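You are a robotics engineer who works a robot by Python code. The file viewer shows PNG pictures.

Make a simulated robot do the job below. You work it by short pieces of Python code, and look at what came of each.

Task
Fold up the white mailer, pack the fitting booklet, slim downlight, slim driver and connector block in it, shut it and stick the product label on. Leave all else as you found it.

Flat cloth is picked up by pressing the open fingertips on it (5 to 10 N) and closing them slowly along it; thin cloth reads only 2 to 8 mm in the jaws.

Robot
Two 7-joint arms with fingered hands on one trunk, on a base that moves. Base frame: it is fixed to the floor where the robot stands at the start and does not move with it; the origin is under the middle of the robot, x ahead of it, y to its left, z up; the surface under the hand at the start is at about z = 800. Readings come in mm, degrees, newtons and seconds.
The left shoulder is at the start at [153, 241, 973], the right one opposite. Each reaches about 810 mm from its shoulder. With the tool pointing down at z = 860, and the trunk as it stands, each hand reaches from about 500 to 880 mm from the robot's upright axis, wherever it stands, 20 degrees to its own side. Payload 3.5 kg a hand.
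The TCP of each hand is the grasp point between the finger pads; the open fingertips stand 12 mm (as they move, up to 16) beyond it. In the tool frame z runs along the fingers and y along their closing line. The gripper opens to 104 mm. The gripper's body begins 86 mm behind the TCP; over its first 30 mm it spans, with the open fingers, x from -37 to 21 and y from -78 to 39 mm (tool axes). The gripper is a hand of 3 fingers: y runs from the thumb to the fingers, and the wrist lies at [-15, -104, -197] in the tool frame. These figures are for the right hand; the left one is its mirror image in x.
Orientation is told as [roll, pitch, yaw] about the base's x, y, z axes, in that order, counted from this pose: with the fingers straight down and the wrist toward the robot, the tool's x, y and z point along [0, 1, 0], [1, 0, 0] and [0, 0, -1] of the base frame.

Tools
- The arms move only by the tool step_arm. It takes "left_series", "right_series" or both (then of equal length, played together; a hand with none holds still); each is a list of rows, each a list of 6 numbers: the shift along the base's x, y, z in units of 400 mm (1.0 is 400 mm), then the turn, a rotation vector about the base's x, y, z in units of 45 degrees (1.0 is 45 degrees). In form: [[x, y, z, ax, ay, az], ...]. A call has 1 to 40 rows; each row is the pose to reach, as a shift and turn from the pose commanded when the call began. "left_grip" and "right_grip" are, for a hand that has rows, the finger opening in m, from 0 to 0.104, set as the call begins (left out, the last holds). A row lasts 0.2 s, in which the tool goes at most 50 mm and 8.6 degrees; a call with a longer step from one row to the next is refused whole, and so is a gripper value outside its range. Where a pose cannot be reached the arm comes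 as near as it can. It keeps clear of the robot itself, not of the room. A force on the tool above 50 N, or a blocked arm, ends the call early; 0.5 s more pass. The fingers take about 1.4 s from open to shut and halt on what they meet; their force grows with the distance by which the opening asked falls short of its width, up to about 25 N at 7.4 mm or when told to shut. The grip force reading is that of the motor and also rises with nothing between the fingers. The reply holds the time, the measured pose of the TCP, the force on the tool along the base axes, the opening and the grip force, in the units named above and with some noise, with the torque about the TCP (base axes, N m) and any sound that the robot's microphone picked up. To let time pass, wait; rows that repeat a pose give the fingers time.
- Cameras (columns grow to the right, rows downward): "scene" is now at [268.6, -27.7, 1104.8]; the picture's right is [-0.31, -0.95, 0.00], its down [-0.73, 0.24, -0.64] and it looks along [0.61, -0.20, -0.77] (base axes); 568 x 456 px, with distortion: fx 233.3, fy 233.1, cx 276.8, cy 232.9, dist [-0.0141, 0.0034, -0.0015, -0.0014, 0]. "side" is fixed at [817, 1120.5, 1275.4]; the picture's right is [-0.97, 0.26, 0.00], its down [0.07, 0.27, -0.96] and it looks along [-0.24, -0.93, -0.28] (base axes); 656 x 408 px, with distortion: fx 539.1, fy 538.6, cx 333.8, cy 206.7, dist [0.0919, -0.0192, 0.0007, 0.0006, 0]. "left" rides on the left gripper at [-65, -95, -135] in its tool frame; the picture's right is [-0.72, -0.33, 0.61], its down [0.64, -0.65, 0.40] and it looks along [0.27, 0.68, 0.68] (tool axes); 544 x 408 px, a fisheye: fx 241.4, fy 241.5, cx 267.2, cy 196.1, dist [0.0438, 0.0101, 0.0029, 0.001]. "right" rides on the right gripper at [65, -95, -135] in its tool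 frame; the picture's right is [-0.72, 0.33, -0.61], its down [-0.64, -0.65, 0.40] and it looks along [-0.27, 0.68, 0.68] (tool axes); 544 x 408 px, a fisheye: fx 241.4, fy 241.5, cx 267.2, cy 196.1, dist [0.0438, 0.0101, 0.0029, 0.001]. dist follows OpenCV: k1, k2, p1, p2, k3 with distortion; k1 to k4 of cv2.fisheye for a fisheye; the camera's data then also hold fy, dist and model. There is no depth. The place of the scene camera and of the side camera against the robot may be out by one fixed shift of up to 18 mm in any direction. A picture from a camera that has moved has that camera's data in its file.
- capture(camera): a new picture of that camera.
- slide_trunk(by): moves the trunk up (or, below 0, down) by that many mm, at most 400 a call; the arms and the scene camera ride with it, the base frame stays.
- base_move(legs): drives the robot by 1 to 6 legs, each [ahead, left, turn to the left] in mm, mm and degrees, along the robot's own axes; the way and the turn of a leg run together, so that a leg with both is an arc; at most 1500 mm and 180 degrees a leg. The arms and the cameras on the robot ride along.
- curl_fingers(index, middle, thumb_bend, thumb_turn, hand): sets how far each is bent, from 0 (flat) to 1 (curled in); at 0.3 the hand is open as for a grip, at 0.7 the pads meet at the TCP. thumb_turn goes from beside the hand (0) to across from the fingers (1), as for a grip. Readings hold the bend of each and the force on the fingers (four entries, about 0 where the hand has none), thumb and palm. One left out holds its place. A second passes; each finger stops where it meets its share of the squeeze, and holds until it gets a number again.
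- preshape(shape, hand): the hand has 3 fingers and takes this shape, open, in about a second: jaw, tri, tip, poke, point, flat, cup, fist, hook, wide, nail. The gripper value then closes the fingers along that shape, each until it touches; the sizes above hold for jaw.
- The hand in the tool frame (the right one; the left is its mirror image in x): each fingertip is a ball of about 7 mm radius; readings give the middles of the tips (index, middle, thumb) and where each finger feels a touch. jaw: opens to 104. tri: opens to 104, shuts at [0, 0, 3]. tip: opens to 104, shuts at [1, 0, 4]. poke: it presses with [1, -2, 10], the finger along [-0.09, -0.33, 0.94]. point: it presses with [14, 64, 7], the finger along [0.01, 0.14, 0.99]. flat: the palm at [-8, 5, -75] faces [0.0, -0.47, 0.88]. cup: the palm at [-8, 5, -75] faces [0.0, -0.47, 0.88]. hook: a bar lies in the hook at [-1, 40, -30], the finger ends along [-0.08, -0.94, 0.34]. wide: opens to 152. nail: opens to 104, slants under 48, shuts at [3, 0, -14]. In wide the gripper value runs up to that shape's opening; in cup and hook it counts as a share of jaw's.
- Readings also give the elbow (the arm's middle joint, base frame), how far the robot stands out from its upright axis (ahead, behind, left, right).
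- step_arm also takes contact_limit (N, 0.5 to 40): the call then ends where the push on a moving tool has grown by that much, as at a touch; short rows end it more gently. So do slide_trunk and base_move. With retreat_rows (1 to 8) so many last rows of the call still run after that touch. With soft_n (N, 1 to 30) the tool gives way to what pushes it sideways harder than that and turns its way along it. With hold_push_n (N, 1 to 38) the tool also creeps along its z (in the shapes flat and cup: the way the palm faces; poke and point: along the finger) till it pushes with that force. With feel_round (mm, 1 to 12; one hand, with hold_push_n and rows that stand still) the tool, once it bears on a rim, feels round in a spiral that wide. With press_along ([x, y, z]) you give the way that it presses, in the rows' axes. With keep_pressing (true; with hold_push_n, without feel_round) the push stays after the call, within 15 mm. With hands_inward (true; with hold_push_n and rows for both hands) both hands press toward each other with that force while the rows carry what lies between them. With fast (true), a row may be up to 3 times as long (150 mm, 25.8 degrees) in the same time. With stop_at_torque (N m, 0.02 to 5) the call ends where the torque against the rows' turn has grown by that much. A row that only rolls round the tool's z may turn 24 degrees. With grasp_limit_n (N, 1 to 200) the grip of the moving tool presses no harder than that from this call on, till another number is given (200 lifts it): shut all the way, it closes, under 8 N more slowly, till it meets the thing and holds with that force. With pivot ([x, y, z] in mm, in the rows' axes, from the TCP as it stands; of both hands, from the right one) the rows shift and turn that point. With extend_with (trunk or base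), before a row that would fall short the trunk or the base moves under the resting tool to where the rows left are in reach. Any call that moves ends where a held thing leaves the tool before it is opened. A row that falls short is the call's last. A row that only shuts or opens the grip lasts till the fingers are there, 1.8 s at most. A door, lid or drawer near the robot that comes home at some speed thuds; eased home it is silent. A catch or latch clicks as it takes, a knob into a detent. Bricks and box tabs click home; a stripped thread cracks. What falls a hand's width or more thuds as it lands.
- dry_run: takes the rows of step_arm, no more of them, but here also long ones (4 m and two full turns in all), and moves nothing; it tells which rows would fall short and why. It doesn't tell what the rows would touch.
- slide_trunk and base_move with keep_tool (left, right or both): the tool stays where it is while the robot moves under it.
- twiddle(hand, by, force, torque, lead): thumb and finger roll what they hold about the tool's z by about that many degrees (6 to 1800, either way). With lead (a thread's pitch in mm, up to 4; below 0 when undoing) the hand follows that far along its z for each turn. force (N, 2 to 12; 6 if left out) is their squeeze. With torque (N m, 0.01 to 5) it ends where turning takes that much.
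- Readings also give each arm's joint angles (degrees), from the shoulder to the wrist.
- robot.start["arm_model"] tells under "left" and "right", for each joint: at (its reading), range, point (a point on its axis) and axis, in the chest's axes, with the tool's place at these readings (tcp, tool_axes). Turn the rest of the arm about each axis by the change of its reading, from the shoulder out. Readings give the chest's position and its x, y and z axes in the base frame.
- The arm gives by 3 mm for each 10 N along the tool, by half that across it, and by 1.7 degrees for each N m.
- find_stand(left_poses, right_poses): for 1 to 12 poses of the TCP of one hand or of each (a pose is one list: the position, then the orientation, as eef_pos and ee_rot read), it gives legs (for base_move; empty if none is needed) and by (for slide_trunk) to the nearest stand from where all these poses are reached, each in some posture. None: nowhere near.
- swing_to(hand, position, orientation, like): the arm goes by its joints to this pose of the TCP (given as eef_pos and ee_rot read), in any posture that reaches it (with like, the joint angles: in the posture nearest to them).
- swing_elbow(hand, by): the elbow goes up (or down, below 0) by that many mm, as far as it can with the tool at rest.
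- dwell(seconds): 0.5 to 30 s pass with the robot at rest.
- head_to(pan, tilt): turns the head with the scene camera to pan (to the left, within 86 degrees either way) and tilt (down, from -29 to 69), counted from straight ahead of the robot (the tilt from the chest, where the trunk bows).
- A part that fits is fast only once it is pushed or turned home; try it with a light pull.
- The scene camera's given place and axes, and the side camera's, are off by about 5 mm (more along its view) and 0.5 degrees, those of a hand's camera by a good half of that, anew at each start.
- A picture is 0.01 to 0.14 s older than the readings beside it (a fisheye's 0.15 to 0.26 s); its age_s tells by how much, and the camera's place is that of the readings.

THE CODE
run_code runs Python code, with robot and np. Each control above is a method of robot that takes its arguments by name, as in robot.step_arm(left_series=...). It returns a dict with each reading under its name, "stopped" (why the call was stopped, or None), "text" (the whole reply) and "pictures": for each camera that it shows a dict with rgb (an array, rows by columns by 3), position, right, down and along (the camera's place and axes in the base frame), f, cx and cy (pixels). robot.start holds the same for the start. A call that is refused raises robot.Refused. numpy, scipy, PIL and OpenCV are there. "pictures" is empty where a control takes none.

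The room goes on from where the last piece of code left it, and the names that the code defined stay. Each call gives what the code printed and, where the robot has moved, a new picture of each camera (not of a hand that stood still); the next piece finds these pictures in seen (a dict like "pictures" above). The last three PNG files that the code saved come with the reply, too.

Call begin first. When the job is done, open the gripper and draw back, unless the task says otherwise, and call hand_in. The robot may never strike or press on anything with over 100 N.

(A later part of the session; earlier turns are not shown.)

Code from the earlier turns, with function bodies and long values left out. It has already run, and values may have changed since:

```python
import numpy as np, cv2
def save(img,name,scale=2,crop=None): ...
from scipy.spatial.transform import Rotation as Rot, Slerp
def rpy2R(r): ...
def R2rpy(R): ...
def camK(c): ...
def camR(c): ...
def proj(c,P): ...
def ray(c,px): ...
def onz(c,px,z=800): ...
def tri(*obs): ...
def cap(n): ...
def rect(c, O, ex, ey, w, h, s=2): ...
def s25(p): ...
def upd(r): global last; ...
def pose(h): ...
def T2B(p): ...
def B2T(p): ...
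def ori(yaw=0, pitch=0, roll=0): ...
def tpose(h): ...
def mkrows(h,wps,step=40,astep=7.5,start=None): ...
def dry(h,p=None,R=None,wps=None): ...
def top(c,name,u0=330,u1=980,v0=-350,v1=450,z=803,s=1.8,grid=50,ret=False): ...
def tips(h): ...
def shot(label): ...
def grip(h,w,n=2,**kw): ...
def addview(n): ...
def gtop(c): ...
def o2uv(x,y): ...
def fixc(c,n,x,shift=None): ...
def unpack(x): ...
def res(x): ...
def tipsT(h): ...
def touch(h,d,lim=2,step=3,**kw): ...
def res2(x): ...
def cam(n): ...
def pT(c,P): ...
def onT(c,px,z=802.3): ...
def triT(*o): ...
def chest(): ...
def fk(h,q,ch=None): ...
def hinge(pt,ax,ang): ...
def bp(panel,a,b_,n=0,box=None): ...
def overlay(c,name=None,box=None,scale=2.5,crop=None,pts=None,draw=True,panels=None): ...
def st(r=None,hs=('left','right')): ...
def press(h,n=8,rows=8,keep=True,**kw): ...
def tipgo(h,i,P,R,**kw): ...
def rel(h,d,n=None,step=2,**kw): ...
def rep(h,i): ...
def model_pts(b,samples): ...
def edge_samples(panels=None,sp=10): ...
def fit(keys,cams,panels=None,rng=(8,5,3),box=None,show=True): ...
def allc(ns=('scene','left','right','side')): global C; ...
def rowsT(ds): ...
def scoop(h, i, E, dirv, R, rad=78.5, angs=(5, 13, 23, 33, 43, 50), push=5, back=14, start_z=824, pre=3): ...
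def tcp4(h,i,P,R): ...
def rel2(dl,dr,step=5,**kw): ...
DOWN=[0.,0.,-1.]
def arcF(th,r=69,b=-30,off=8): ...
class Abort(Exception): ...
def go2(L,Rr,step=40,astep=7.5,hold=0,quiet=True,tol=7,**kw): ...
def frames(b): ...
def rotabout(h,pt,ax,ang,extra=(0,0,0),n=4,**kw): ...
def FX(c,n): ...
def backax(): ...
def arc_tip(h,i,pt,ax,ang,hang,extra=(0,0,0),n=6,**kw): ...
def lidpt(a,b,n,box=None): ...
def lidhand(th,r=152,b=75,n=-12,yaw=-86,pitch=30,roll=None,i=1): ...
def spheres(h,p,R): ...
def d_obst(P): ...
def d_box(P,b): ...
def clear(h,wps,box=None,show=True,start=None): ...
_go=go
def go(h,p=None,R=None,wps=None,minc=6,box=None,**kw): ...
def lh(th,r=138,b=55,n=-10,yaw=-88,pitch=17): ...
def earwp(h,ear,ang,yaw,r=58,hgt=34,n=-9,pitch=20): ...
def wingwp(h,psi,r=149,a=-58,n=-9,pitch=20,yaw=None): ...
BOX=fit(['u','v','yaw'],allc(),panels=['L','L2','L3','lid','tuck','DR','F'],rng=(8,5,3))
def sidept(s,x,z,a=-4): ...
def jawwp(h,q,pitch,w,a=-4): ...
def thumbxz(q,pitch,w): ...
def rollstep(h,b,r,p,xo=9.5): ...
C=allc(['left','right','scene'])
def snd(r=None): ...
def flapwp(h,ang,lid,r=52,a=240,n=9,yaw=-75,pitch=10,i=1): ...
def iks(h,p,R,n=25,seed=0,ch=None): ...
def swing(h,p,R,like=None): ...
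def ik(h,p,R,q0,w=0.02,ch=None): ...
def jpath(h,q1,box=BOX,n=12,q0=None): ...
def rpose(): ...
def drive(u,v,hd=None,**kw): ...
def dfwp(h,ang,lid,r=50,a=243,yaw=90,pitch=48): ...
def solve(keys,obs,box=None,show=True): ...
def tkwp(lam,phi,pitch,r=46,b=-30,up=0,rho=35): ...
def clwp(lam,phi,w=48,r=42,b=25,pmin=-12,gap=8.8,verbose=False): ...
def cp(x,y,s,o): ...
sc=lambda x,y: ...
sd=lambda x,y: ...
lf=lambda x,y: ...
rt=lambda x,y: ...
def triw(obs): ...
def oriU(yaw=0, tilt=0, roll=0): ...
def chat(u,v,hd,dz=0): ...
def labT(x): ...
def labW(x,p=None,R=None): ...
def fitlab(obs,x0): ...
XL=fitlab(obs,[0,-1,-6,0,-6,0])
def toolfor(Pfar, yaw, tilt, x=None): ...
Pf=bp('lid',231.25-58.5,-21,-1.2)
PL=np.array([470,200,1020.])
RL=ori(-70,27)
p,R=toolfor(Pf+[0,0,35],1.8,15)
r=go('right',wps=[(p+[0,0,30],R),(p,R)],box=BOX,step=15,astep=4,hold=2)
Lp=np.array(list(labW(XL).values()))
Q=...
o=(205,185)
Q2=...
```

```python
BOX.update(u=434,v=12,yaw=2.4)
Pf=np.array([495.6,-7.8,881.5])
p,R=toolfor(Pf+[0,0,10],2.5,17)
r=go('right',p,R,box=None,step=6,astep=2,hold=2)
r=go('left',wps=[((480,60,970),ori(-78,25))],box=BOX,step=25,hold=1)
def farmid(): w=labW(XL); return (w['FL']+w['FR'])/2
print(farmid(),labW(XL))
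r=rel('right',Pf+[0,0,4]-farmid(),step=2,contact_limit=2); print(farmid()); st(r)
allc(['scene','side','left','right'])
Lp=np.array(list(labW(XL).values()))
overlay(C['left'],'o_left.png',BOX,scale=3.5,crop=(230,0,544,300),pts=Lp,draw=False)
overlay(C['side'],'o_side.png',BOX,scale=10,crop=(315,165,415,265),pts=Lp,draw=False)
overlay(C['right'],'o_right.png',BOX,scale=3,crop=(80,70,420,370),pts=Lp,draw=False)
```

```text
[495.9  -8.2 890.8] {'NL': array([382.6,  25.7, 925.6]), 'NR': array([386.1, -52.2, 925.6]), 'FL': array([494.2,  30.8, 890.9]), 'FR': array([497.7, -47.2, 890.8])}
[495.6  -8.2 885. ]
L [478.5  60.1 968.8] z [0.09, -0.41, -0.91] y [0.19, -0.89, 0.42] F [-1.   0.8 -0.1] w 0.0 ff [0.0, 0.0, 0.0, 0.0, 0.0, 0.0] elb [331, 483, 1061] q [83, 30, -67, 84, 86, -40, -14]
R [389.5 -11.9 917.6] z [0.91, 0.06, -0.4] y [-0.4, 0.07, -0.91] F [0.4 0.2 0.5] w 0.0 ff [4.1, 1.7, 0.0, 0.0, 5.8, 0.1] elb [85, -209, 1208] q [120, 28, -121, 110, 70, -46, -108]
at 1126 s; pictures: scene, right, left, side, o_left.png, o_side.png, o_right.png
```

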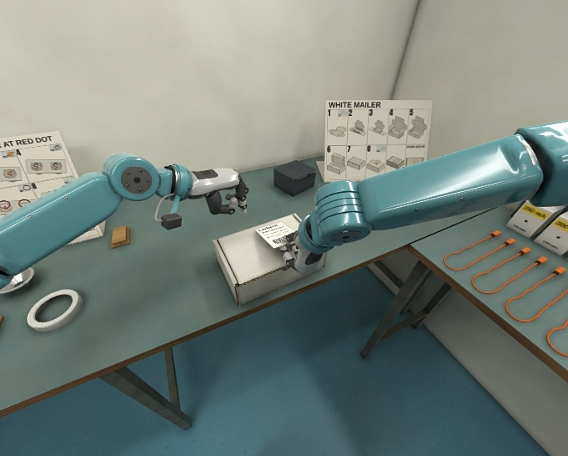

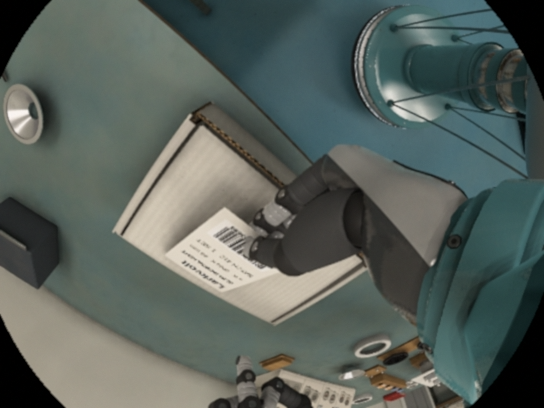

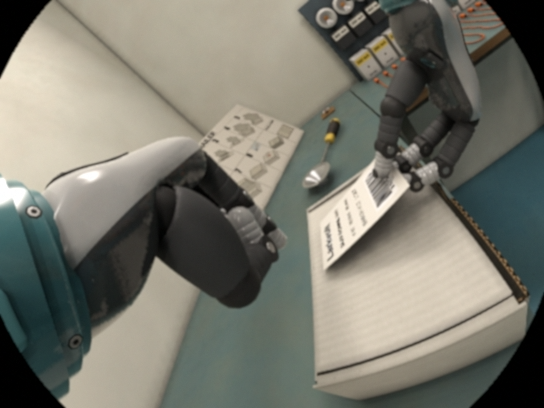

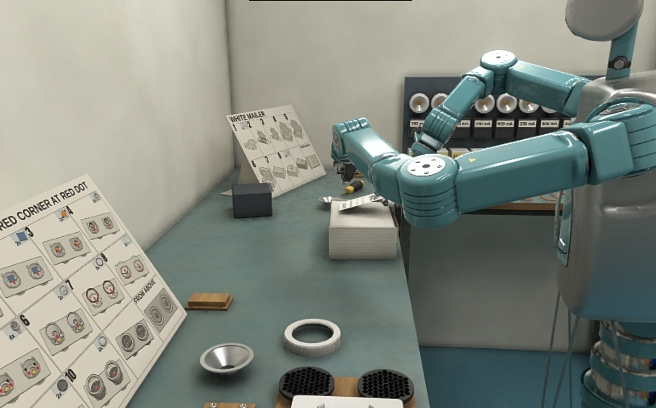

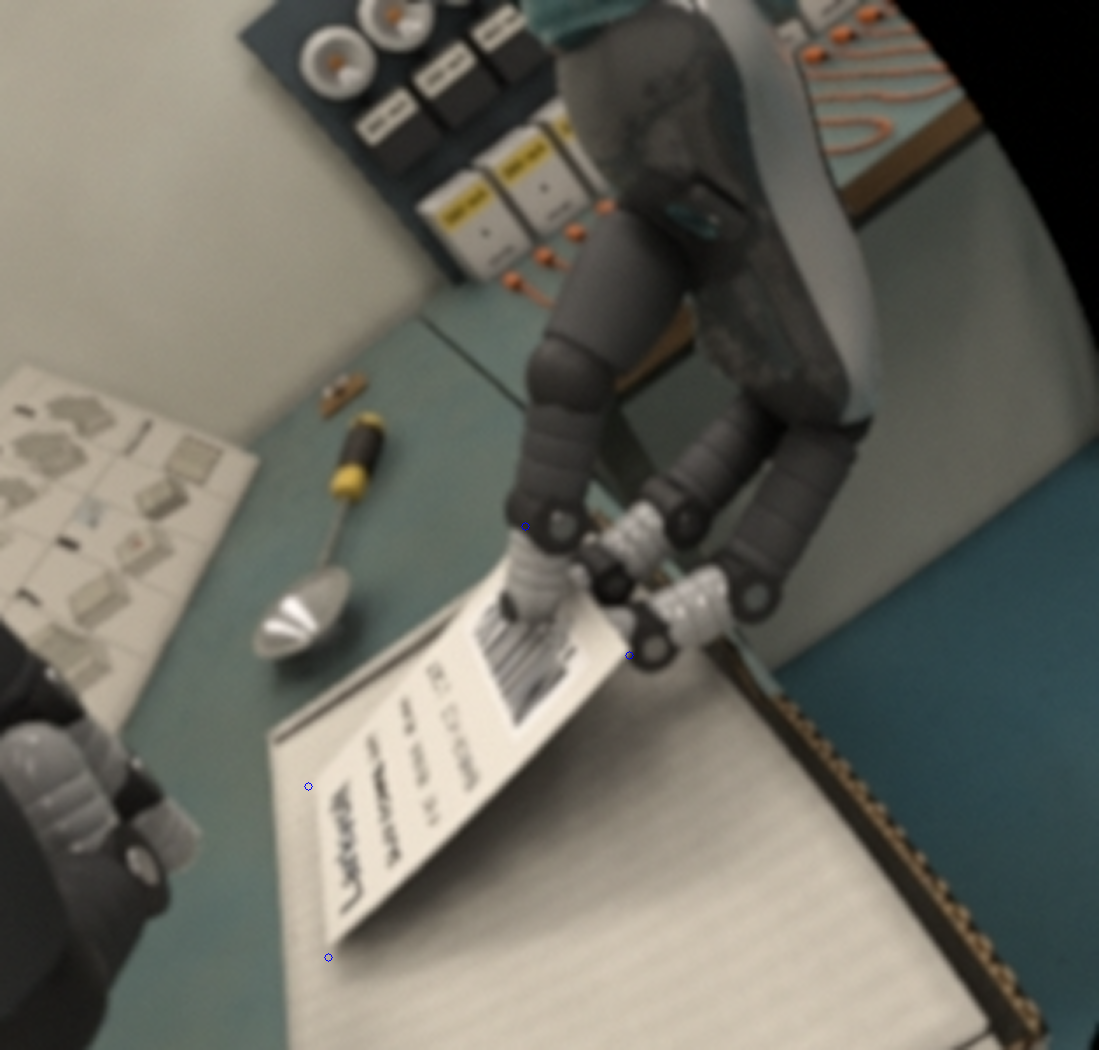

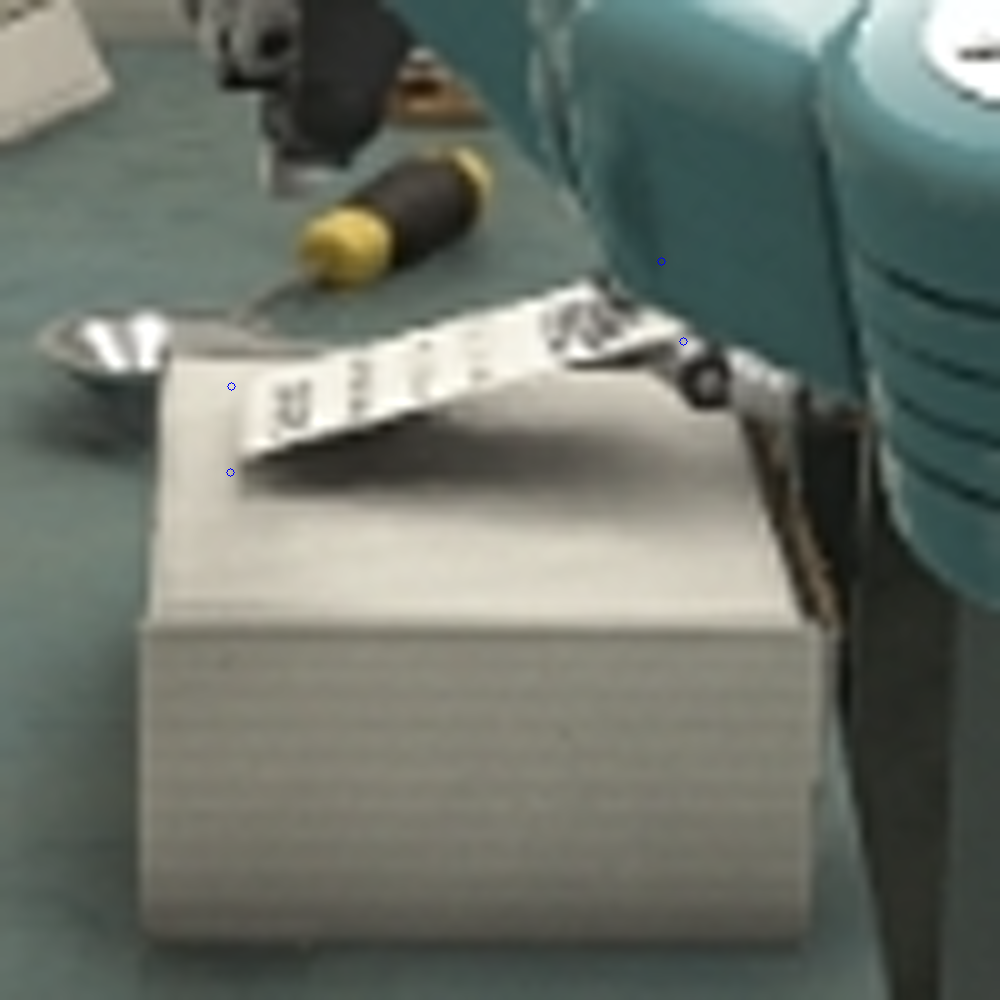

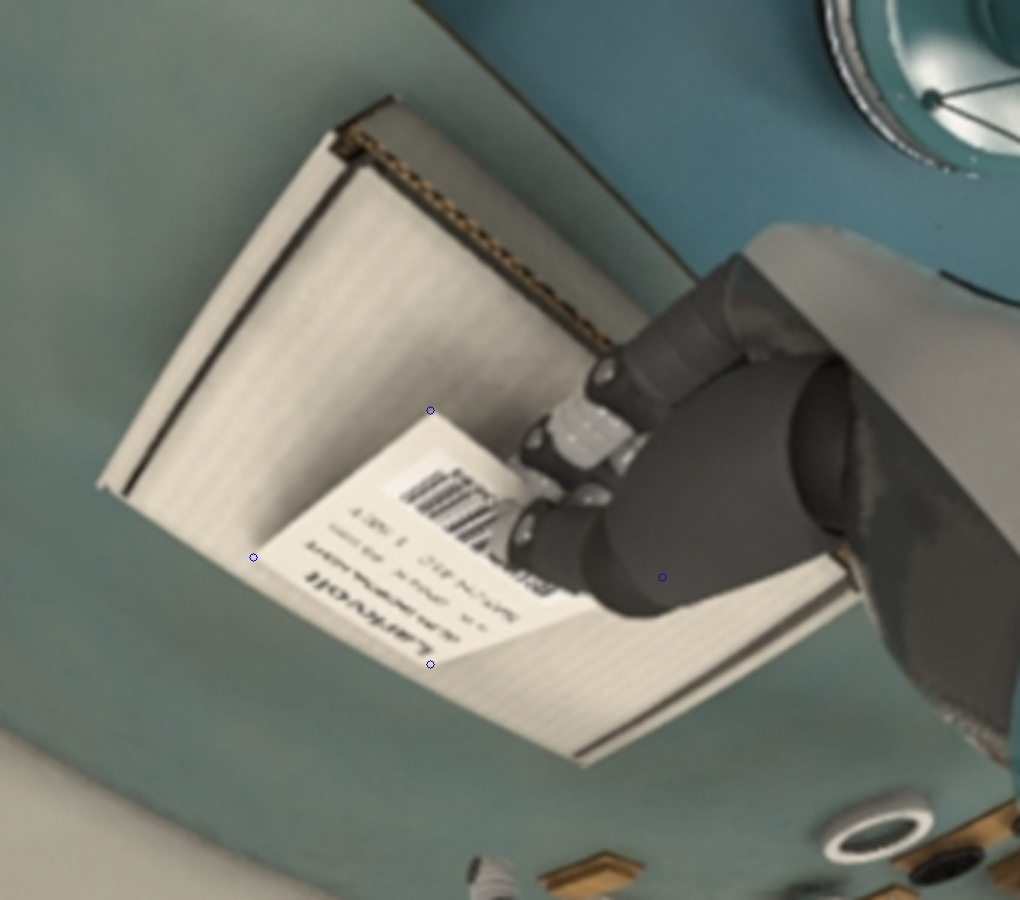

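```python
r=rel('right',(0,0,-4.5),step=1,contact_limit=2); print(farmid()); st(r,('right',))
Rp=ori(-78,25); ball=tips('left')[0].copy(); print(ball)
def poke(P): return np.array(P,float)-Rp@ball
r=go('left',wps=[(poke((483,-6,930)),Rp),(poke((483,-6,903)),Rp)],box=None,step=12,hold=2)
print(tipsT('left')[0]); st(r)
allc(['scene','side','left','right'])
Lp=np.array(list(labW(XL).values()))
overlay(C['left'],'o_left.png',BOX,scale=4,crop=(200,100,480,340),pts=Lp,draw=False)
overlay(C['side'],'o_side.png',BOX,scale=10,crop=(315,165,415,265),pts=Lp,draw=False)
overlay(C['right'],'o_right.png',BOX,scale=5,crop=(130,170,330,370),pts=Lp,draw=False)
```

```text
[495.8  -8.2 881.5]
R [389.7 -11.8 914.1] z [0.91, 0.06, -0.4] y [-0.4, 0.07, -0.91] F [0.1 0.4 0.5] w 0.0 ff [4.1, 2.1, 0.0, 0.0, 6.2, 0.0] elb [86, -207, 1208] q [119, 28, -121, 110, 70, -46, -108]
[-2.1  0.9  2.1]
[483.5  -6.9 904.3]
L [485.2  -4.8 905.8] z [0.09, -0.41, -0.91] y [0.19, -0.89, 0.42] F [ 0.1 -0.4  0.9] w 0.0 ff [0.0, 0.0, 0.1, 0.0, 0.0, 0.1] elb [324, 412, 1032] q [80, 17, -69, 67, 86, -35, -24]
R [389.6 -11.8 914.1] z [0.91, 0.06, -0.4] y [-0.4, 0.07, -0.91] F [0.1 0.3 0.2] w 0.0 ff [4.1, 2.1, 0.1, 0.0, 6.2, 0.0] elb [86, -207, 1208] q [119, 28, -121, 110, 70, -46, -108]
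at 1130 s; pictures: scene, right, left, side, o_left.png, o_side.png, o_right.png
```

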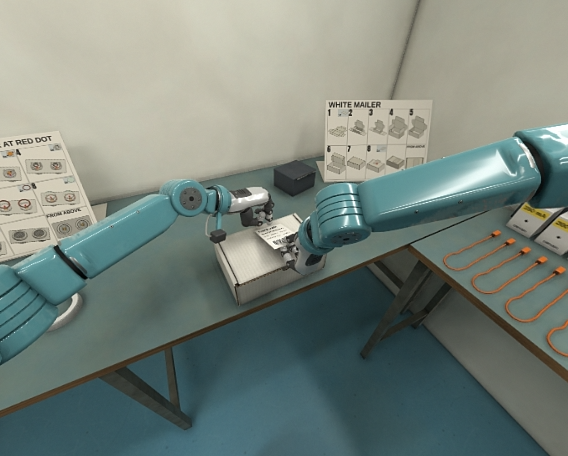

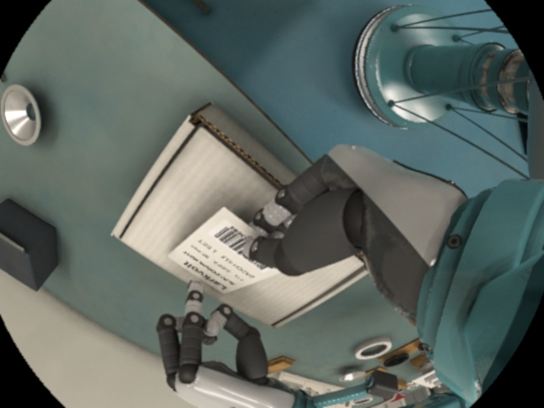

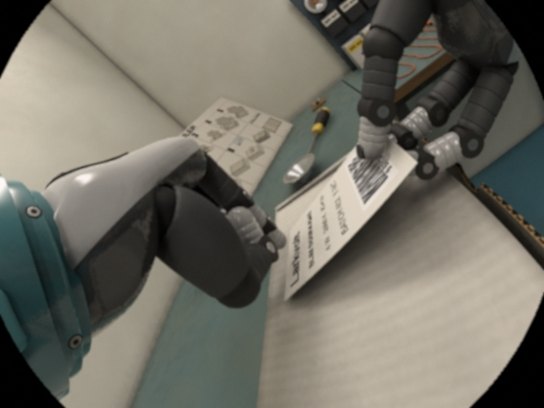

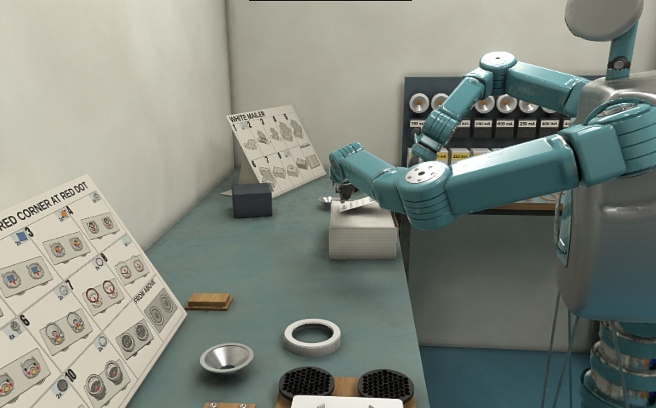

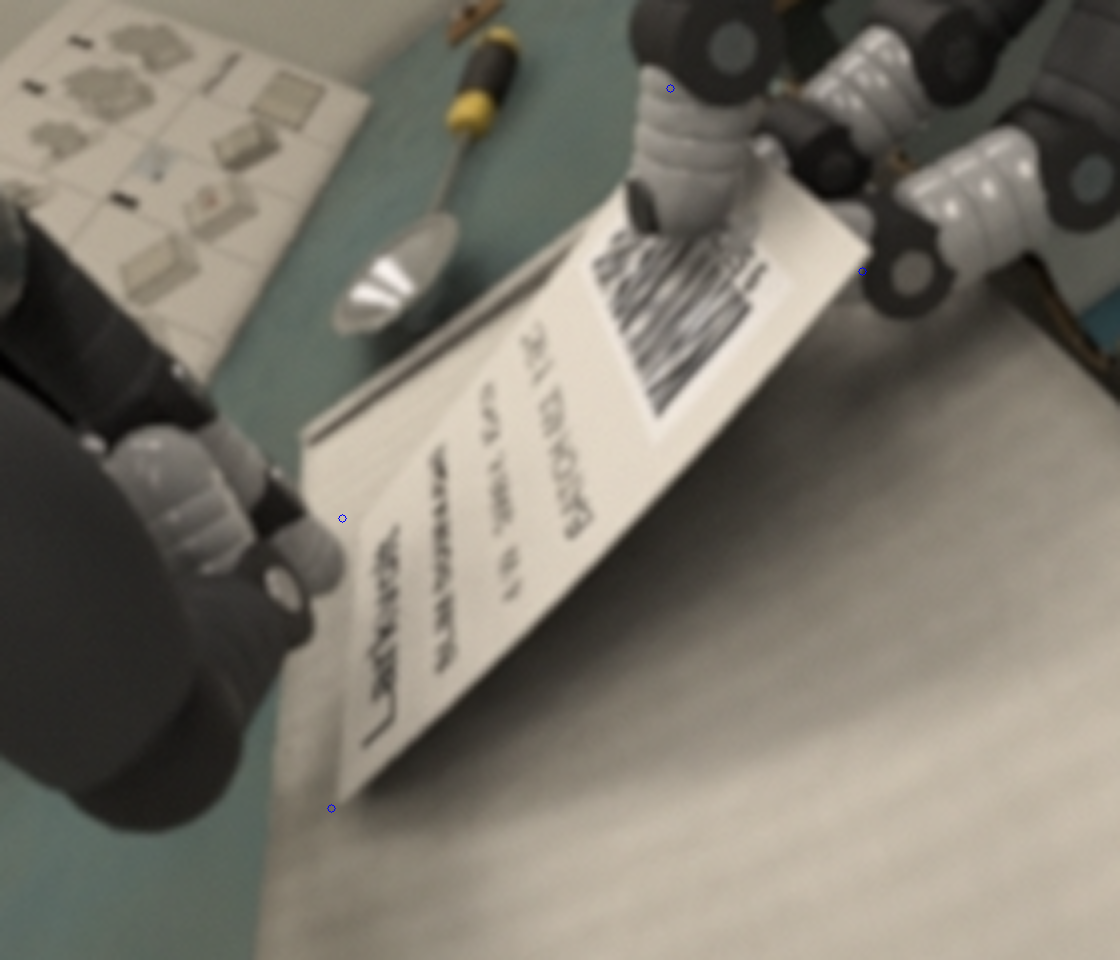

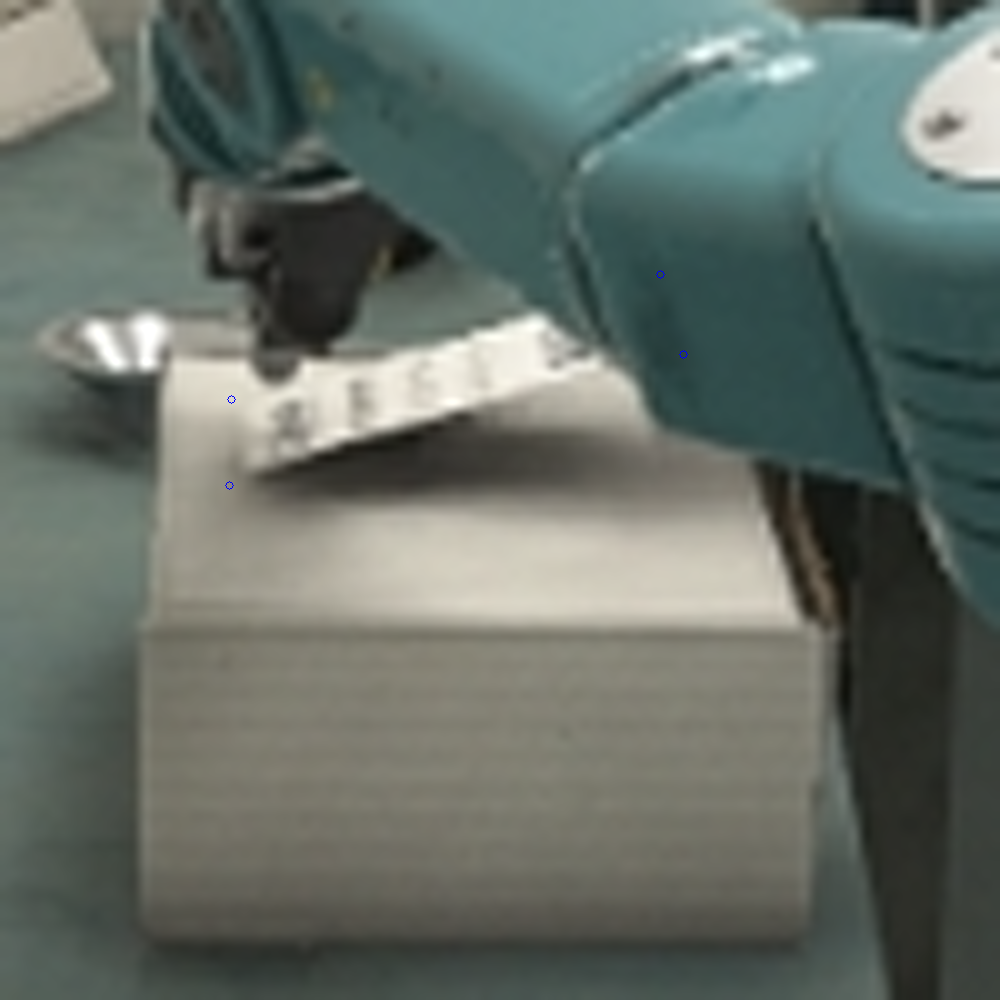

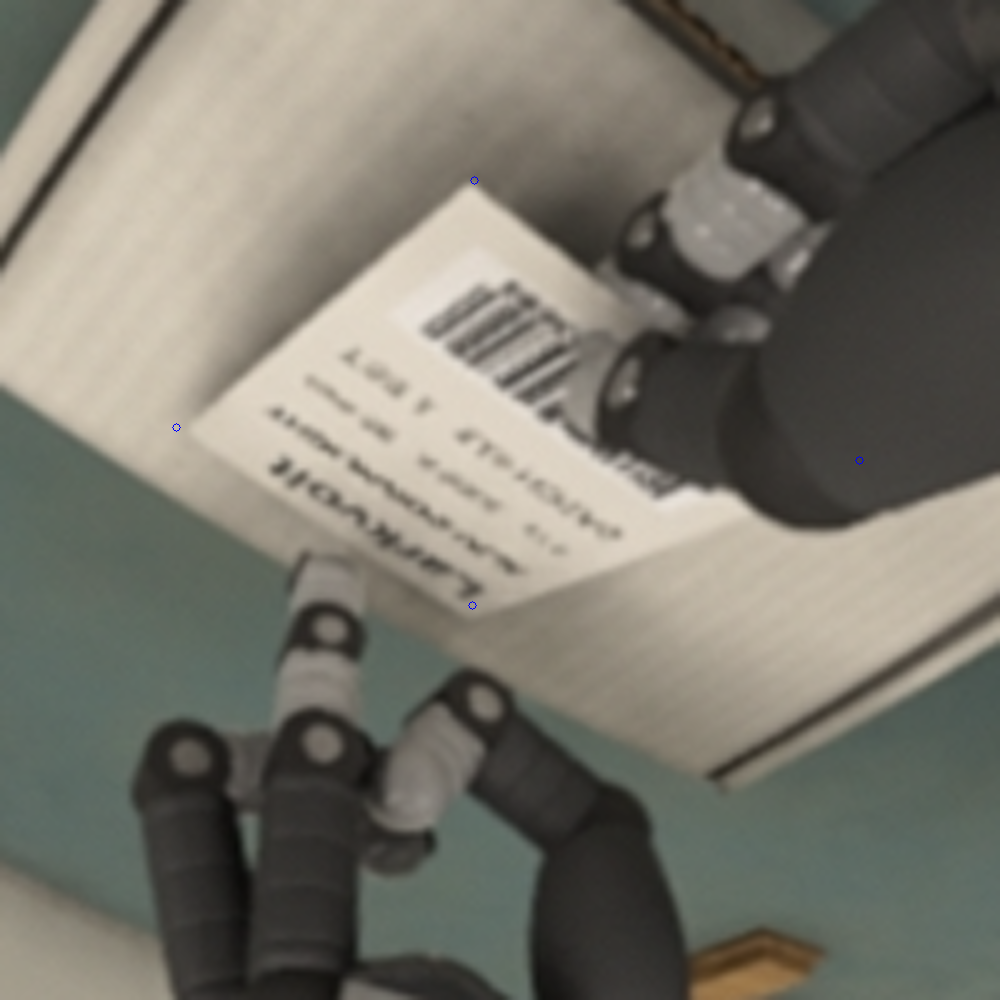

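```python
r=rel('left',(-3.5,0,-3),step=2)
r=rel('left',(0,0,-12),step=1,contact_limit=1.5); st(r); print(tipsT('left')[0])
r=press('left',2,rows=8,keep=True,press_along=DOWN); print(tipsT('left')[0]); st(r,('right',))
allc(['scene','side','left','right'])
overlay(C['left'],'o_left.png',BOX,scale=4,crop=(200,80,480,340),pts=Lp,draw=False)
overlay(C['right'],'o_right.png',BOX,scale=5,crop=(130,170,330,370),pts=Lp,draw=False)
```

```text
STOPPED stopped in row 12 (left hand): the force on the tool changed by as much as was asked; the commanded 
STOPPED: stopped in row 12 (left hand): the force on the tool changed by as much as was asked; the commanded pose now lies on the row's line, as far along as the tool go
L [480.9  -5.9 893.4] z [0.08, -0.41, -0.91] y [0.19, -0.89, 0.42] F [ 0.6 -0.1  1. ] w 0.0 ff [1.2, 0.0, 0.0, 0.1, 0.0, 0.0] elb [321, 418, 1028] q [78, 17, -69, 67, 85, -34, -24]
R [389.5 -11.7 914. ] z [0.91, 0.06, -0.4] y [-0.4, 0.07, -0.91] F [-0.7  0.1 -0.3] w 0.0 ff [4.8, 2.2, 0.1, 0.0, 6.7, 0.0] elb [84, -207, 1205] q [119, 28, -121, 110, 70, -46, -108]
[478.6  -7.6 890.2]
L [482.9  -4.  892.9] z [0.08, -0.41, -0.91] y [0.19, -0.89, 0.42] F [1.3 0.5 1.4] w 0.0 ff [2.3, 0.0, 0.1, 0.0, 0.1, 0.0] elb [320, 415, 1026] q [78, 17, -69, 67, 86, -34, -24]
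[481.4  -7.5 889.8]
R [389.5 -11.7 914.1] z [0.91, 0.06, -0.4] y [-0.4, 0.07, -0.91] F [-0.8  0.1 -1.2] w 0.0 ff [4.7, 2.3, 0.1, 0.0, 6.9, 0.1] elb [83, -210, 1204] q [119, 28, -121, 110, 70, -46, -108]
at 1135 s; pictures: scene, left, side, o_left.png, o_right.png
```

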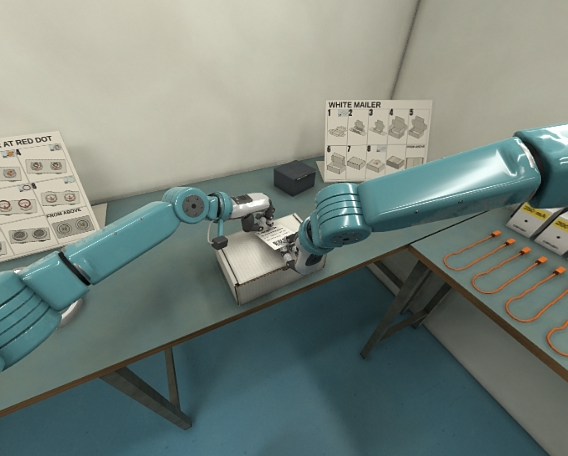

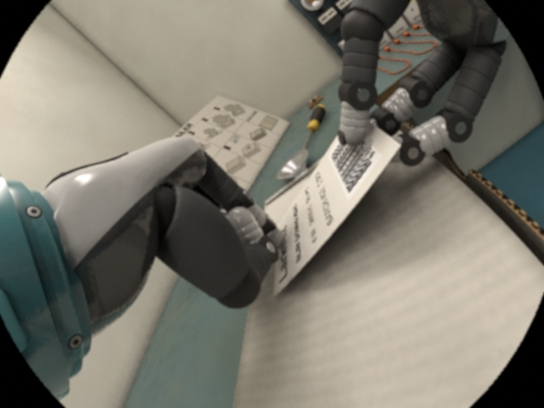

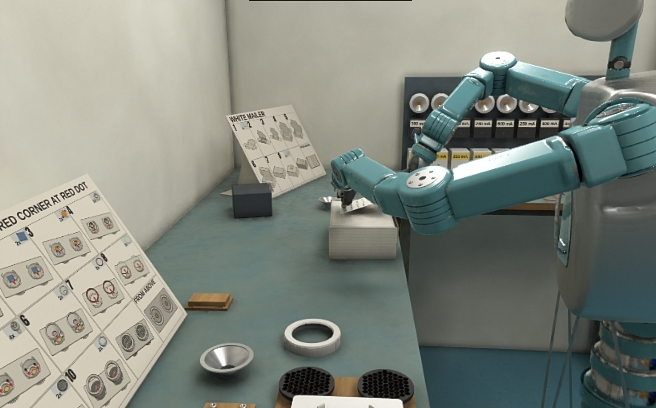

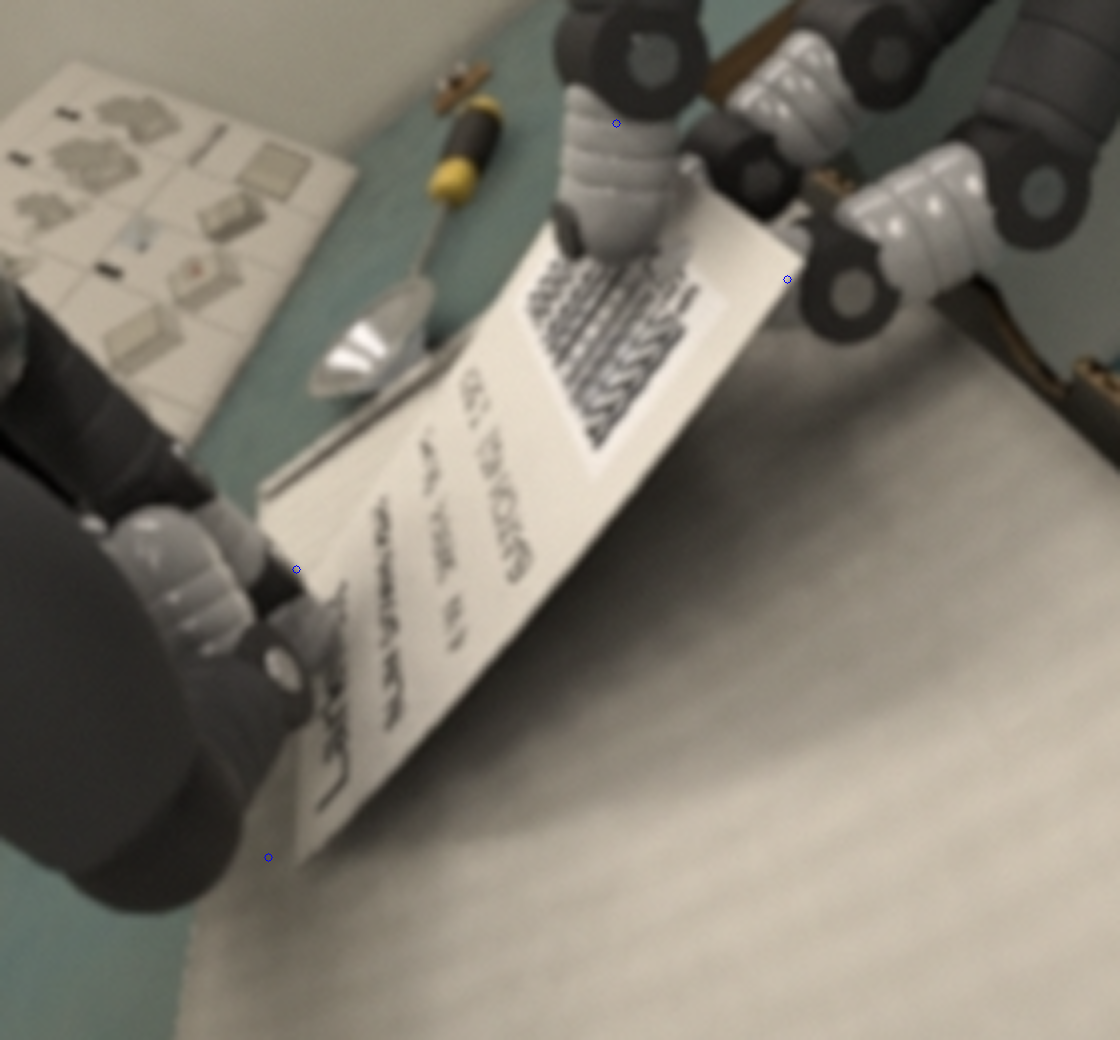

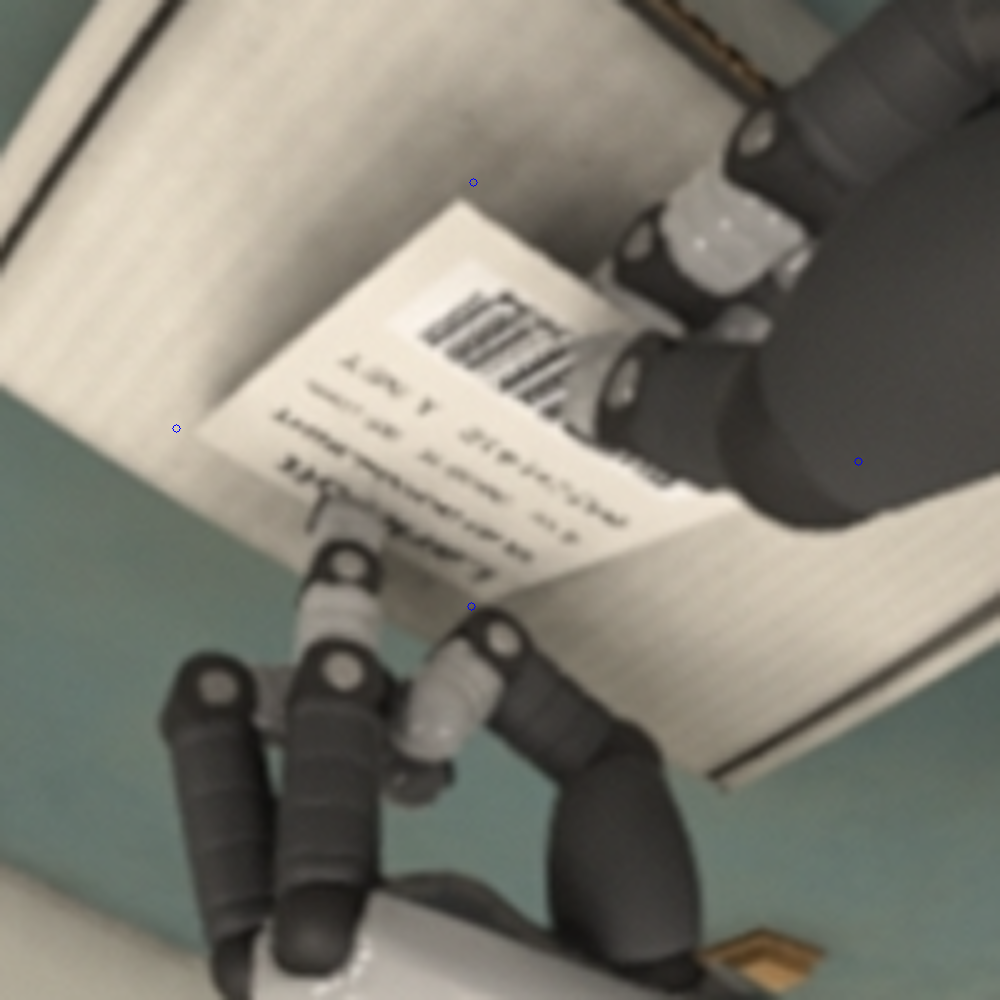

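```python
obs=[(C['right'],k,cp(*q,5,(130,170))) for k,q in (('NR',(460,198)),('FR',(195,437)),('FL',(478,608)))]+\
    [(C['left'],k,cp(*q,4,(200,80))) for k,q in (('NL',(803,260)),('FL',(297,866)))]
X2=fitlab(obs,XL); w=labW(X2); print(w)
d=w['FL']-w['FR']; print('yaw',np.degrees(np.arctan2(-d[0],d[1])), 'far mid',(w['FL']+w['FR'])/2)
for k,q in (('FR',(195,437)),('FL',(478,608)),('lidBL',(712,778))):
    print(k,onT(C['right'],cp(*q,5,(130,170)),881.5))
for k,q in (('FL',(297,866)),('lidBR',(268,500)),('hinge',(178,1030)),('hinge2',(190,930))):
    print('l',k,onT(C['left'],cp(*q,4,(200,80)),881.5))
overlay(C['scene'],'o_scene.png',BOX,scale=10,crop=(205,195,335,315),draw=False)
overlay(C['side'],'o_side.png',BOX,scale=10,crop=(315,165,415,265),draw=False)
```

```text
[ 1.7 -1.2 -7.6 -8.1 -5.   0.7] [ 0.6 -0.4 -1.8 -0.   2.5 -2.1 -0.4 -0.1 -1.2  0.5 -0.2]
{'NL': array([379.7,  24.9, 916.6]), 'NR': array([386.5, -52.8, 919.5]), 'FL': array([490.3,  33.2, 879.4]), 'FR': array([497.1, -44.5, 882.3])}
yaw 4.999012132402309 far mid [493.7  -5.7 880.8]
FR [[496.3 -42.9 881.5]]
FL [[493.2  32.2 881.5]]
lidBL [[506.3 123.3 881.5]]
l FL [[486.9  35.2 881.5]]
l lidBR [[513.2 -88.3 881.5]]
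l hinge [[509.6  58.8 881.5]]
l hinge2 [[511.4  39.5 881.5]]
at 1135 s; pictures: o_scene.png, o_side.png
```

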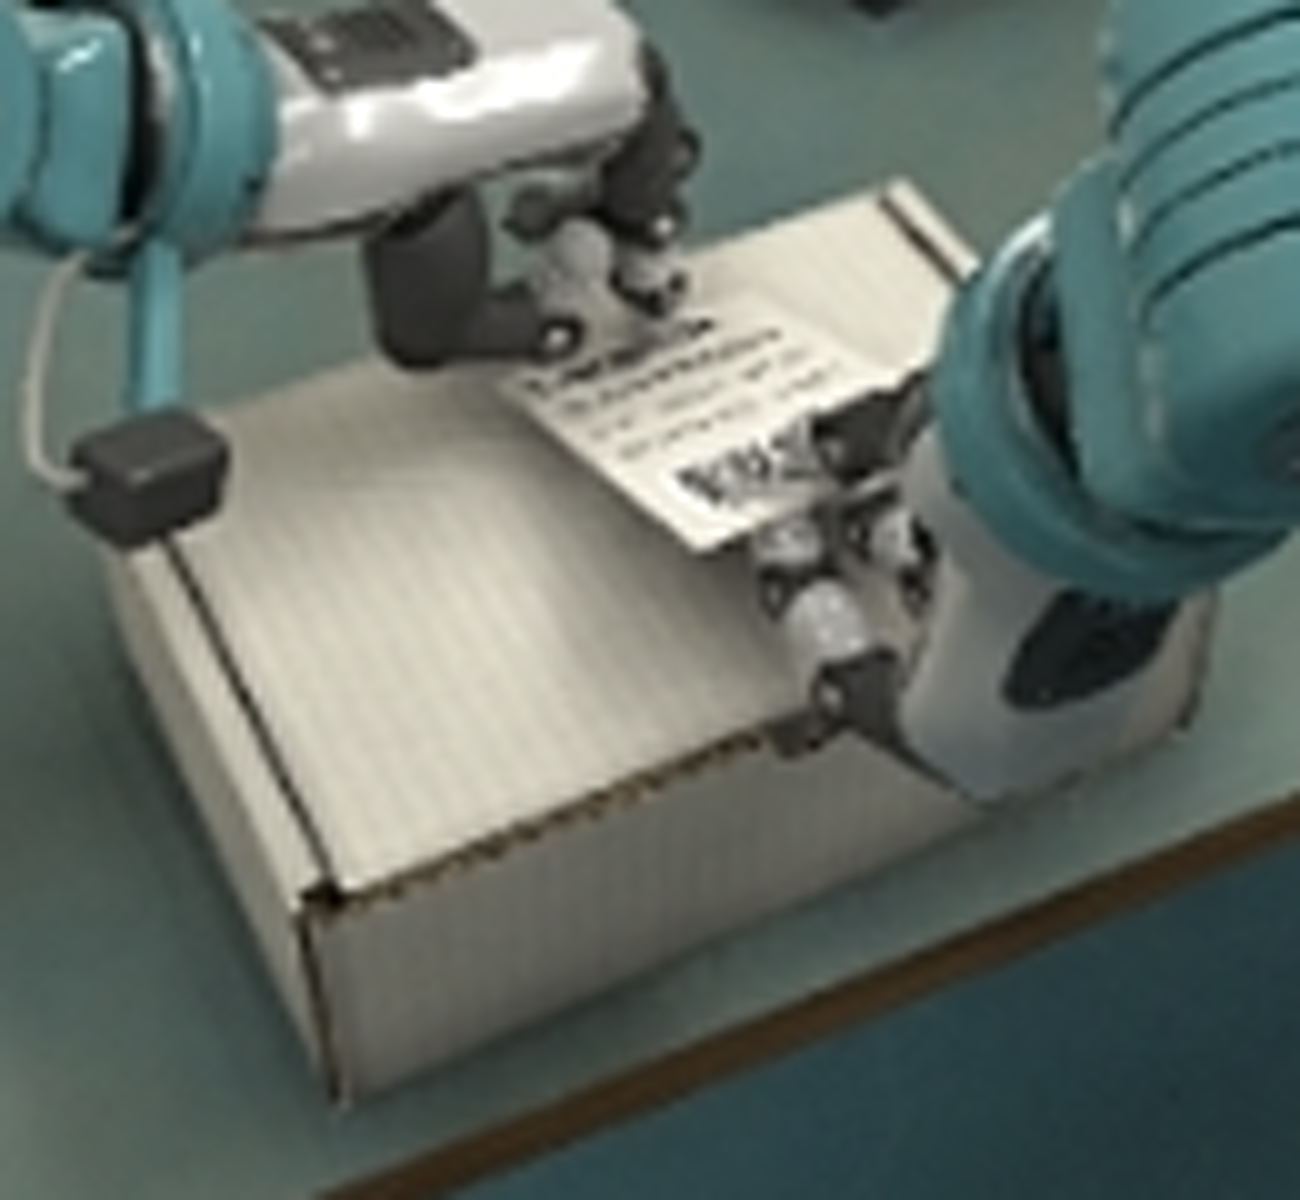

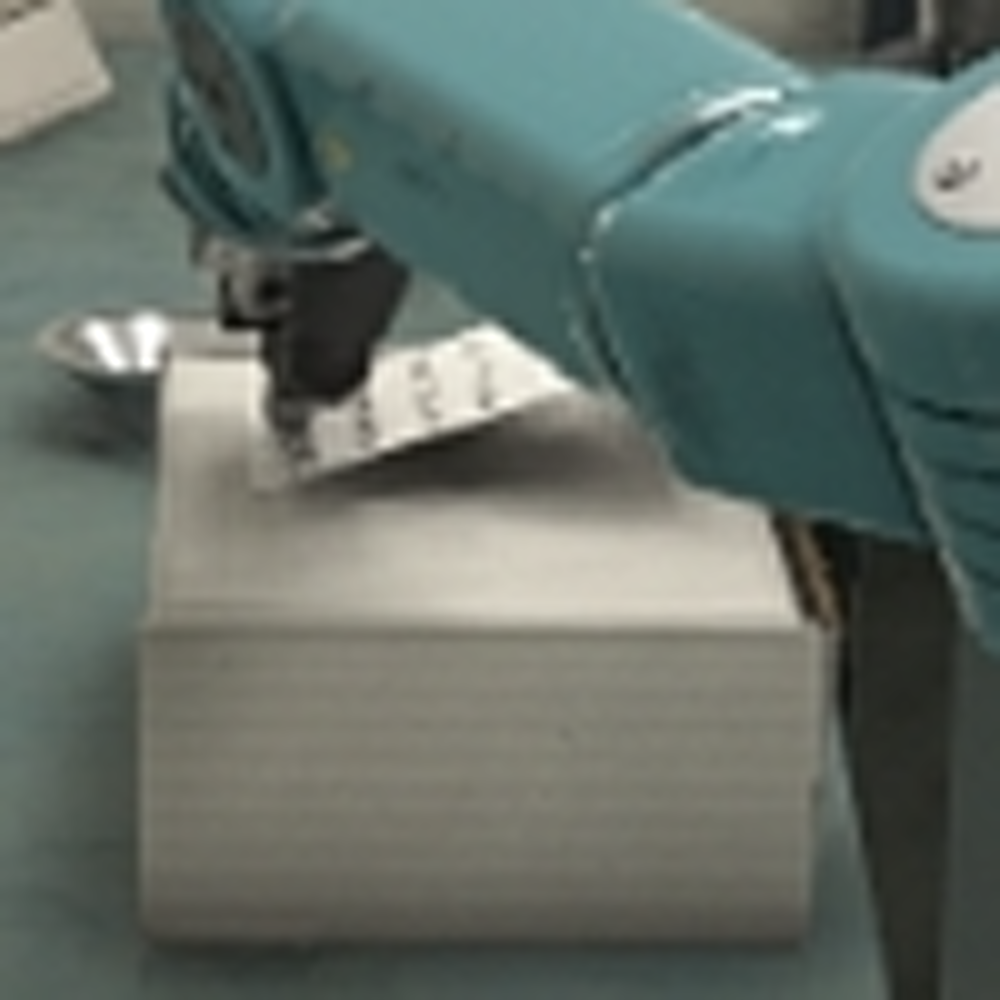

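```python
p,R=tpose('right'); piv=np.array([486,-7,p[2]]); Rz=Rot.from_euler('z',-1.8,degrees=True).as_matrix()
r=_go('right',piv+Rz@(p-piv),Rz@R,step=1,astep=0.6,hold=2); st(r)
r=upd(robot.curl_fingers(hand='right',thumb_bend=0.55)); st(r); print(tips('right'))
allc(['scene','side','left','right'])
overlay(C['left'],'o_left.png',BOX,scale=4,crop=(200,60,480,340),pts=Lp,draw=False)
overlay(C['right'],'o_right.png',BOX,scale=5,crop=(130,170,330,370),pts=Lp,draw=False)
```

```text
L [482.7  -3.7 893. ] z [0.08, -0.41, -0.91] y [0.19, -0.89, 0.42] F [ 1.  -0.4  1.9] w 0.0 ff [2.1, 0.1, 0.0, 0.1, 0.0, 0.0] elb [320, 413, 1025] q [78, 17, -69, 67, 86, -34, -24]
R [388.9  -7.2 913.5] z [0.92, 0.04, -0.4] y [-0.4, 0.08, -0.91] F [ 0.2 -0.9 -1.2] w 0.0 ff [4.9, 2.2, 0.0, 0.0, 6.7, 0.0] elb [86, -202, 1203] q [119, 27, -120, 110, 69, -48, -104]
L [482.8  -3.9 892.7] z [0.08, -0.41, -0.91] y [0.19, -0.89, 0.42] F [0.6 0.3 2.2] w 0.0 ff [2.3, 0.0, 0.0, 0.0, 0.1, 0.0] elb [321, 412, 1025] q [78, 17, -69, 67, 86, -34, -24]
R [389.   -7.3 913.4] z [0.92, 0.04, -0.4] y [-0.4, 0.08, -0.91] F [ 0.  -0.1 -0.8] w 12.0 ff [0.3, 0.0, 0.0, 0.0, 0.1, 0.0] elb [86, -202, 1203] q [119, 27, -120, 110, 69, -48, -104]
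[[  7.5   3.1   4.1]
 [-11.3   5.4   3.3]
 [  0.4 -22.7   3.6]]
at 1138 s; pictures: scene, right, side, o_left.png, o_right.png
```

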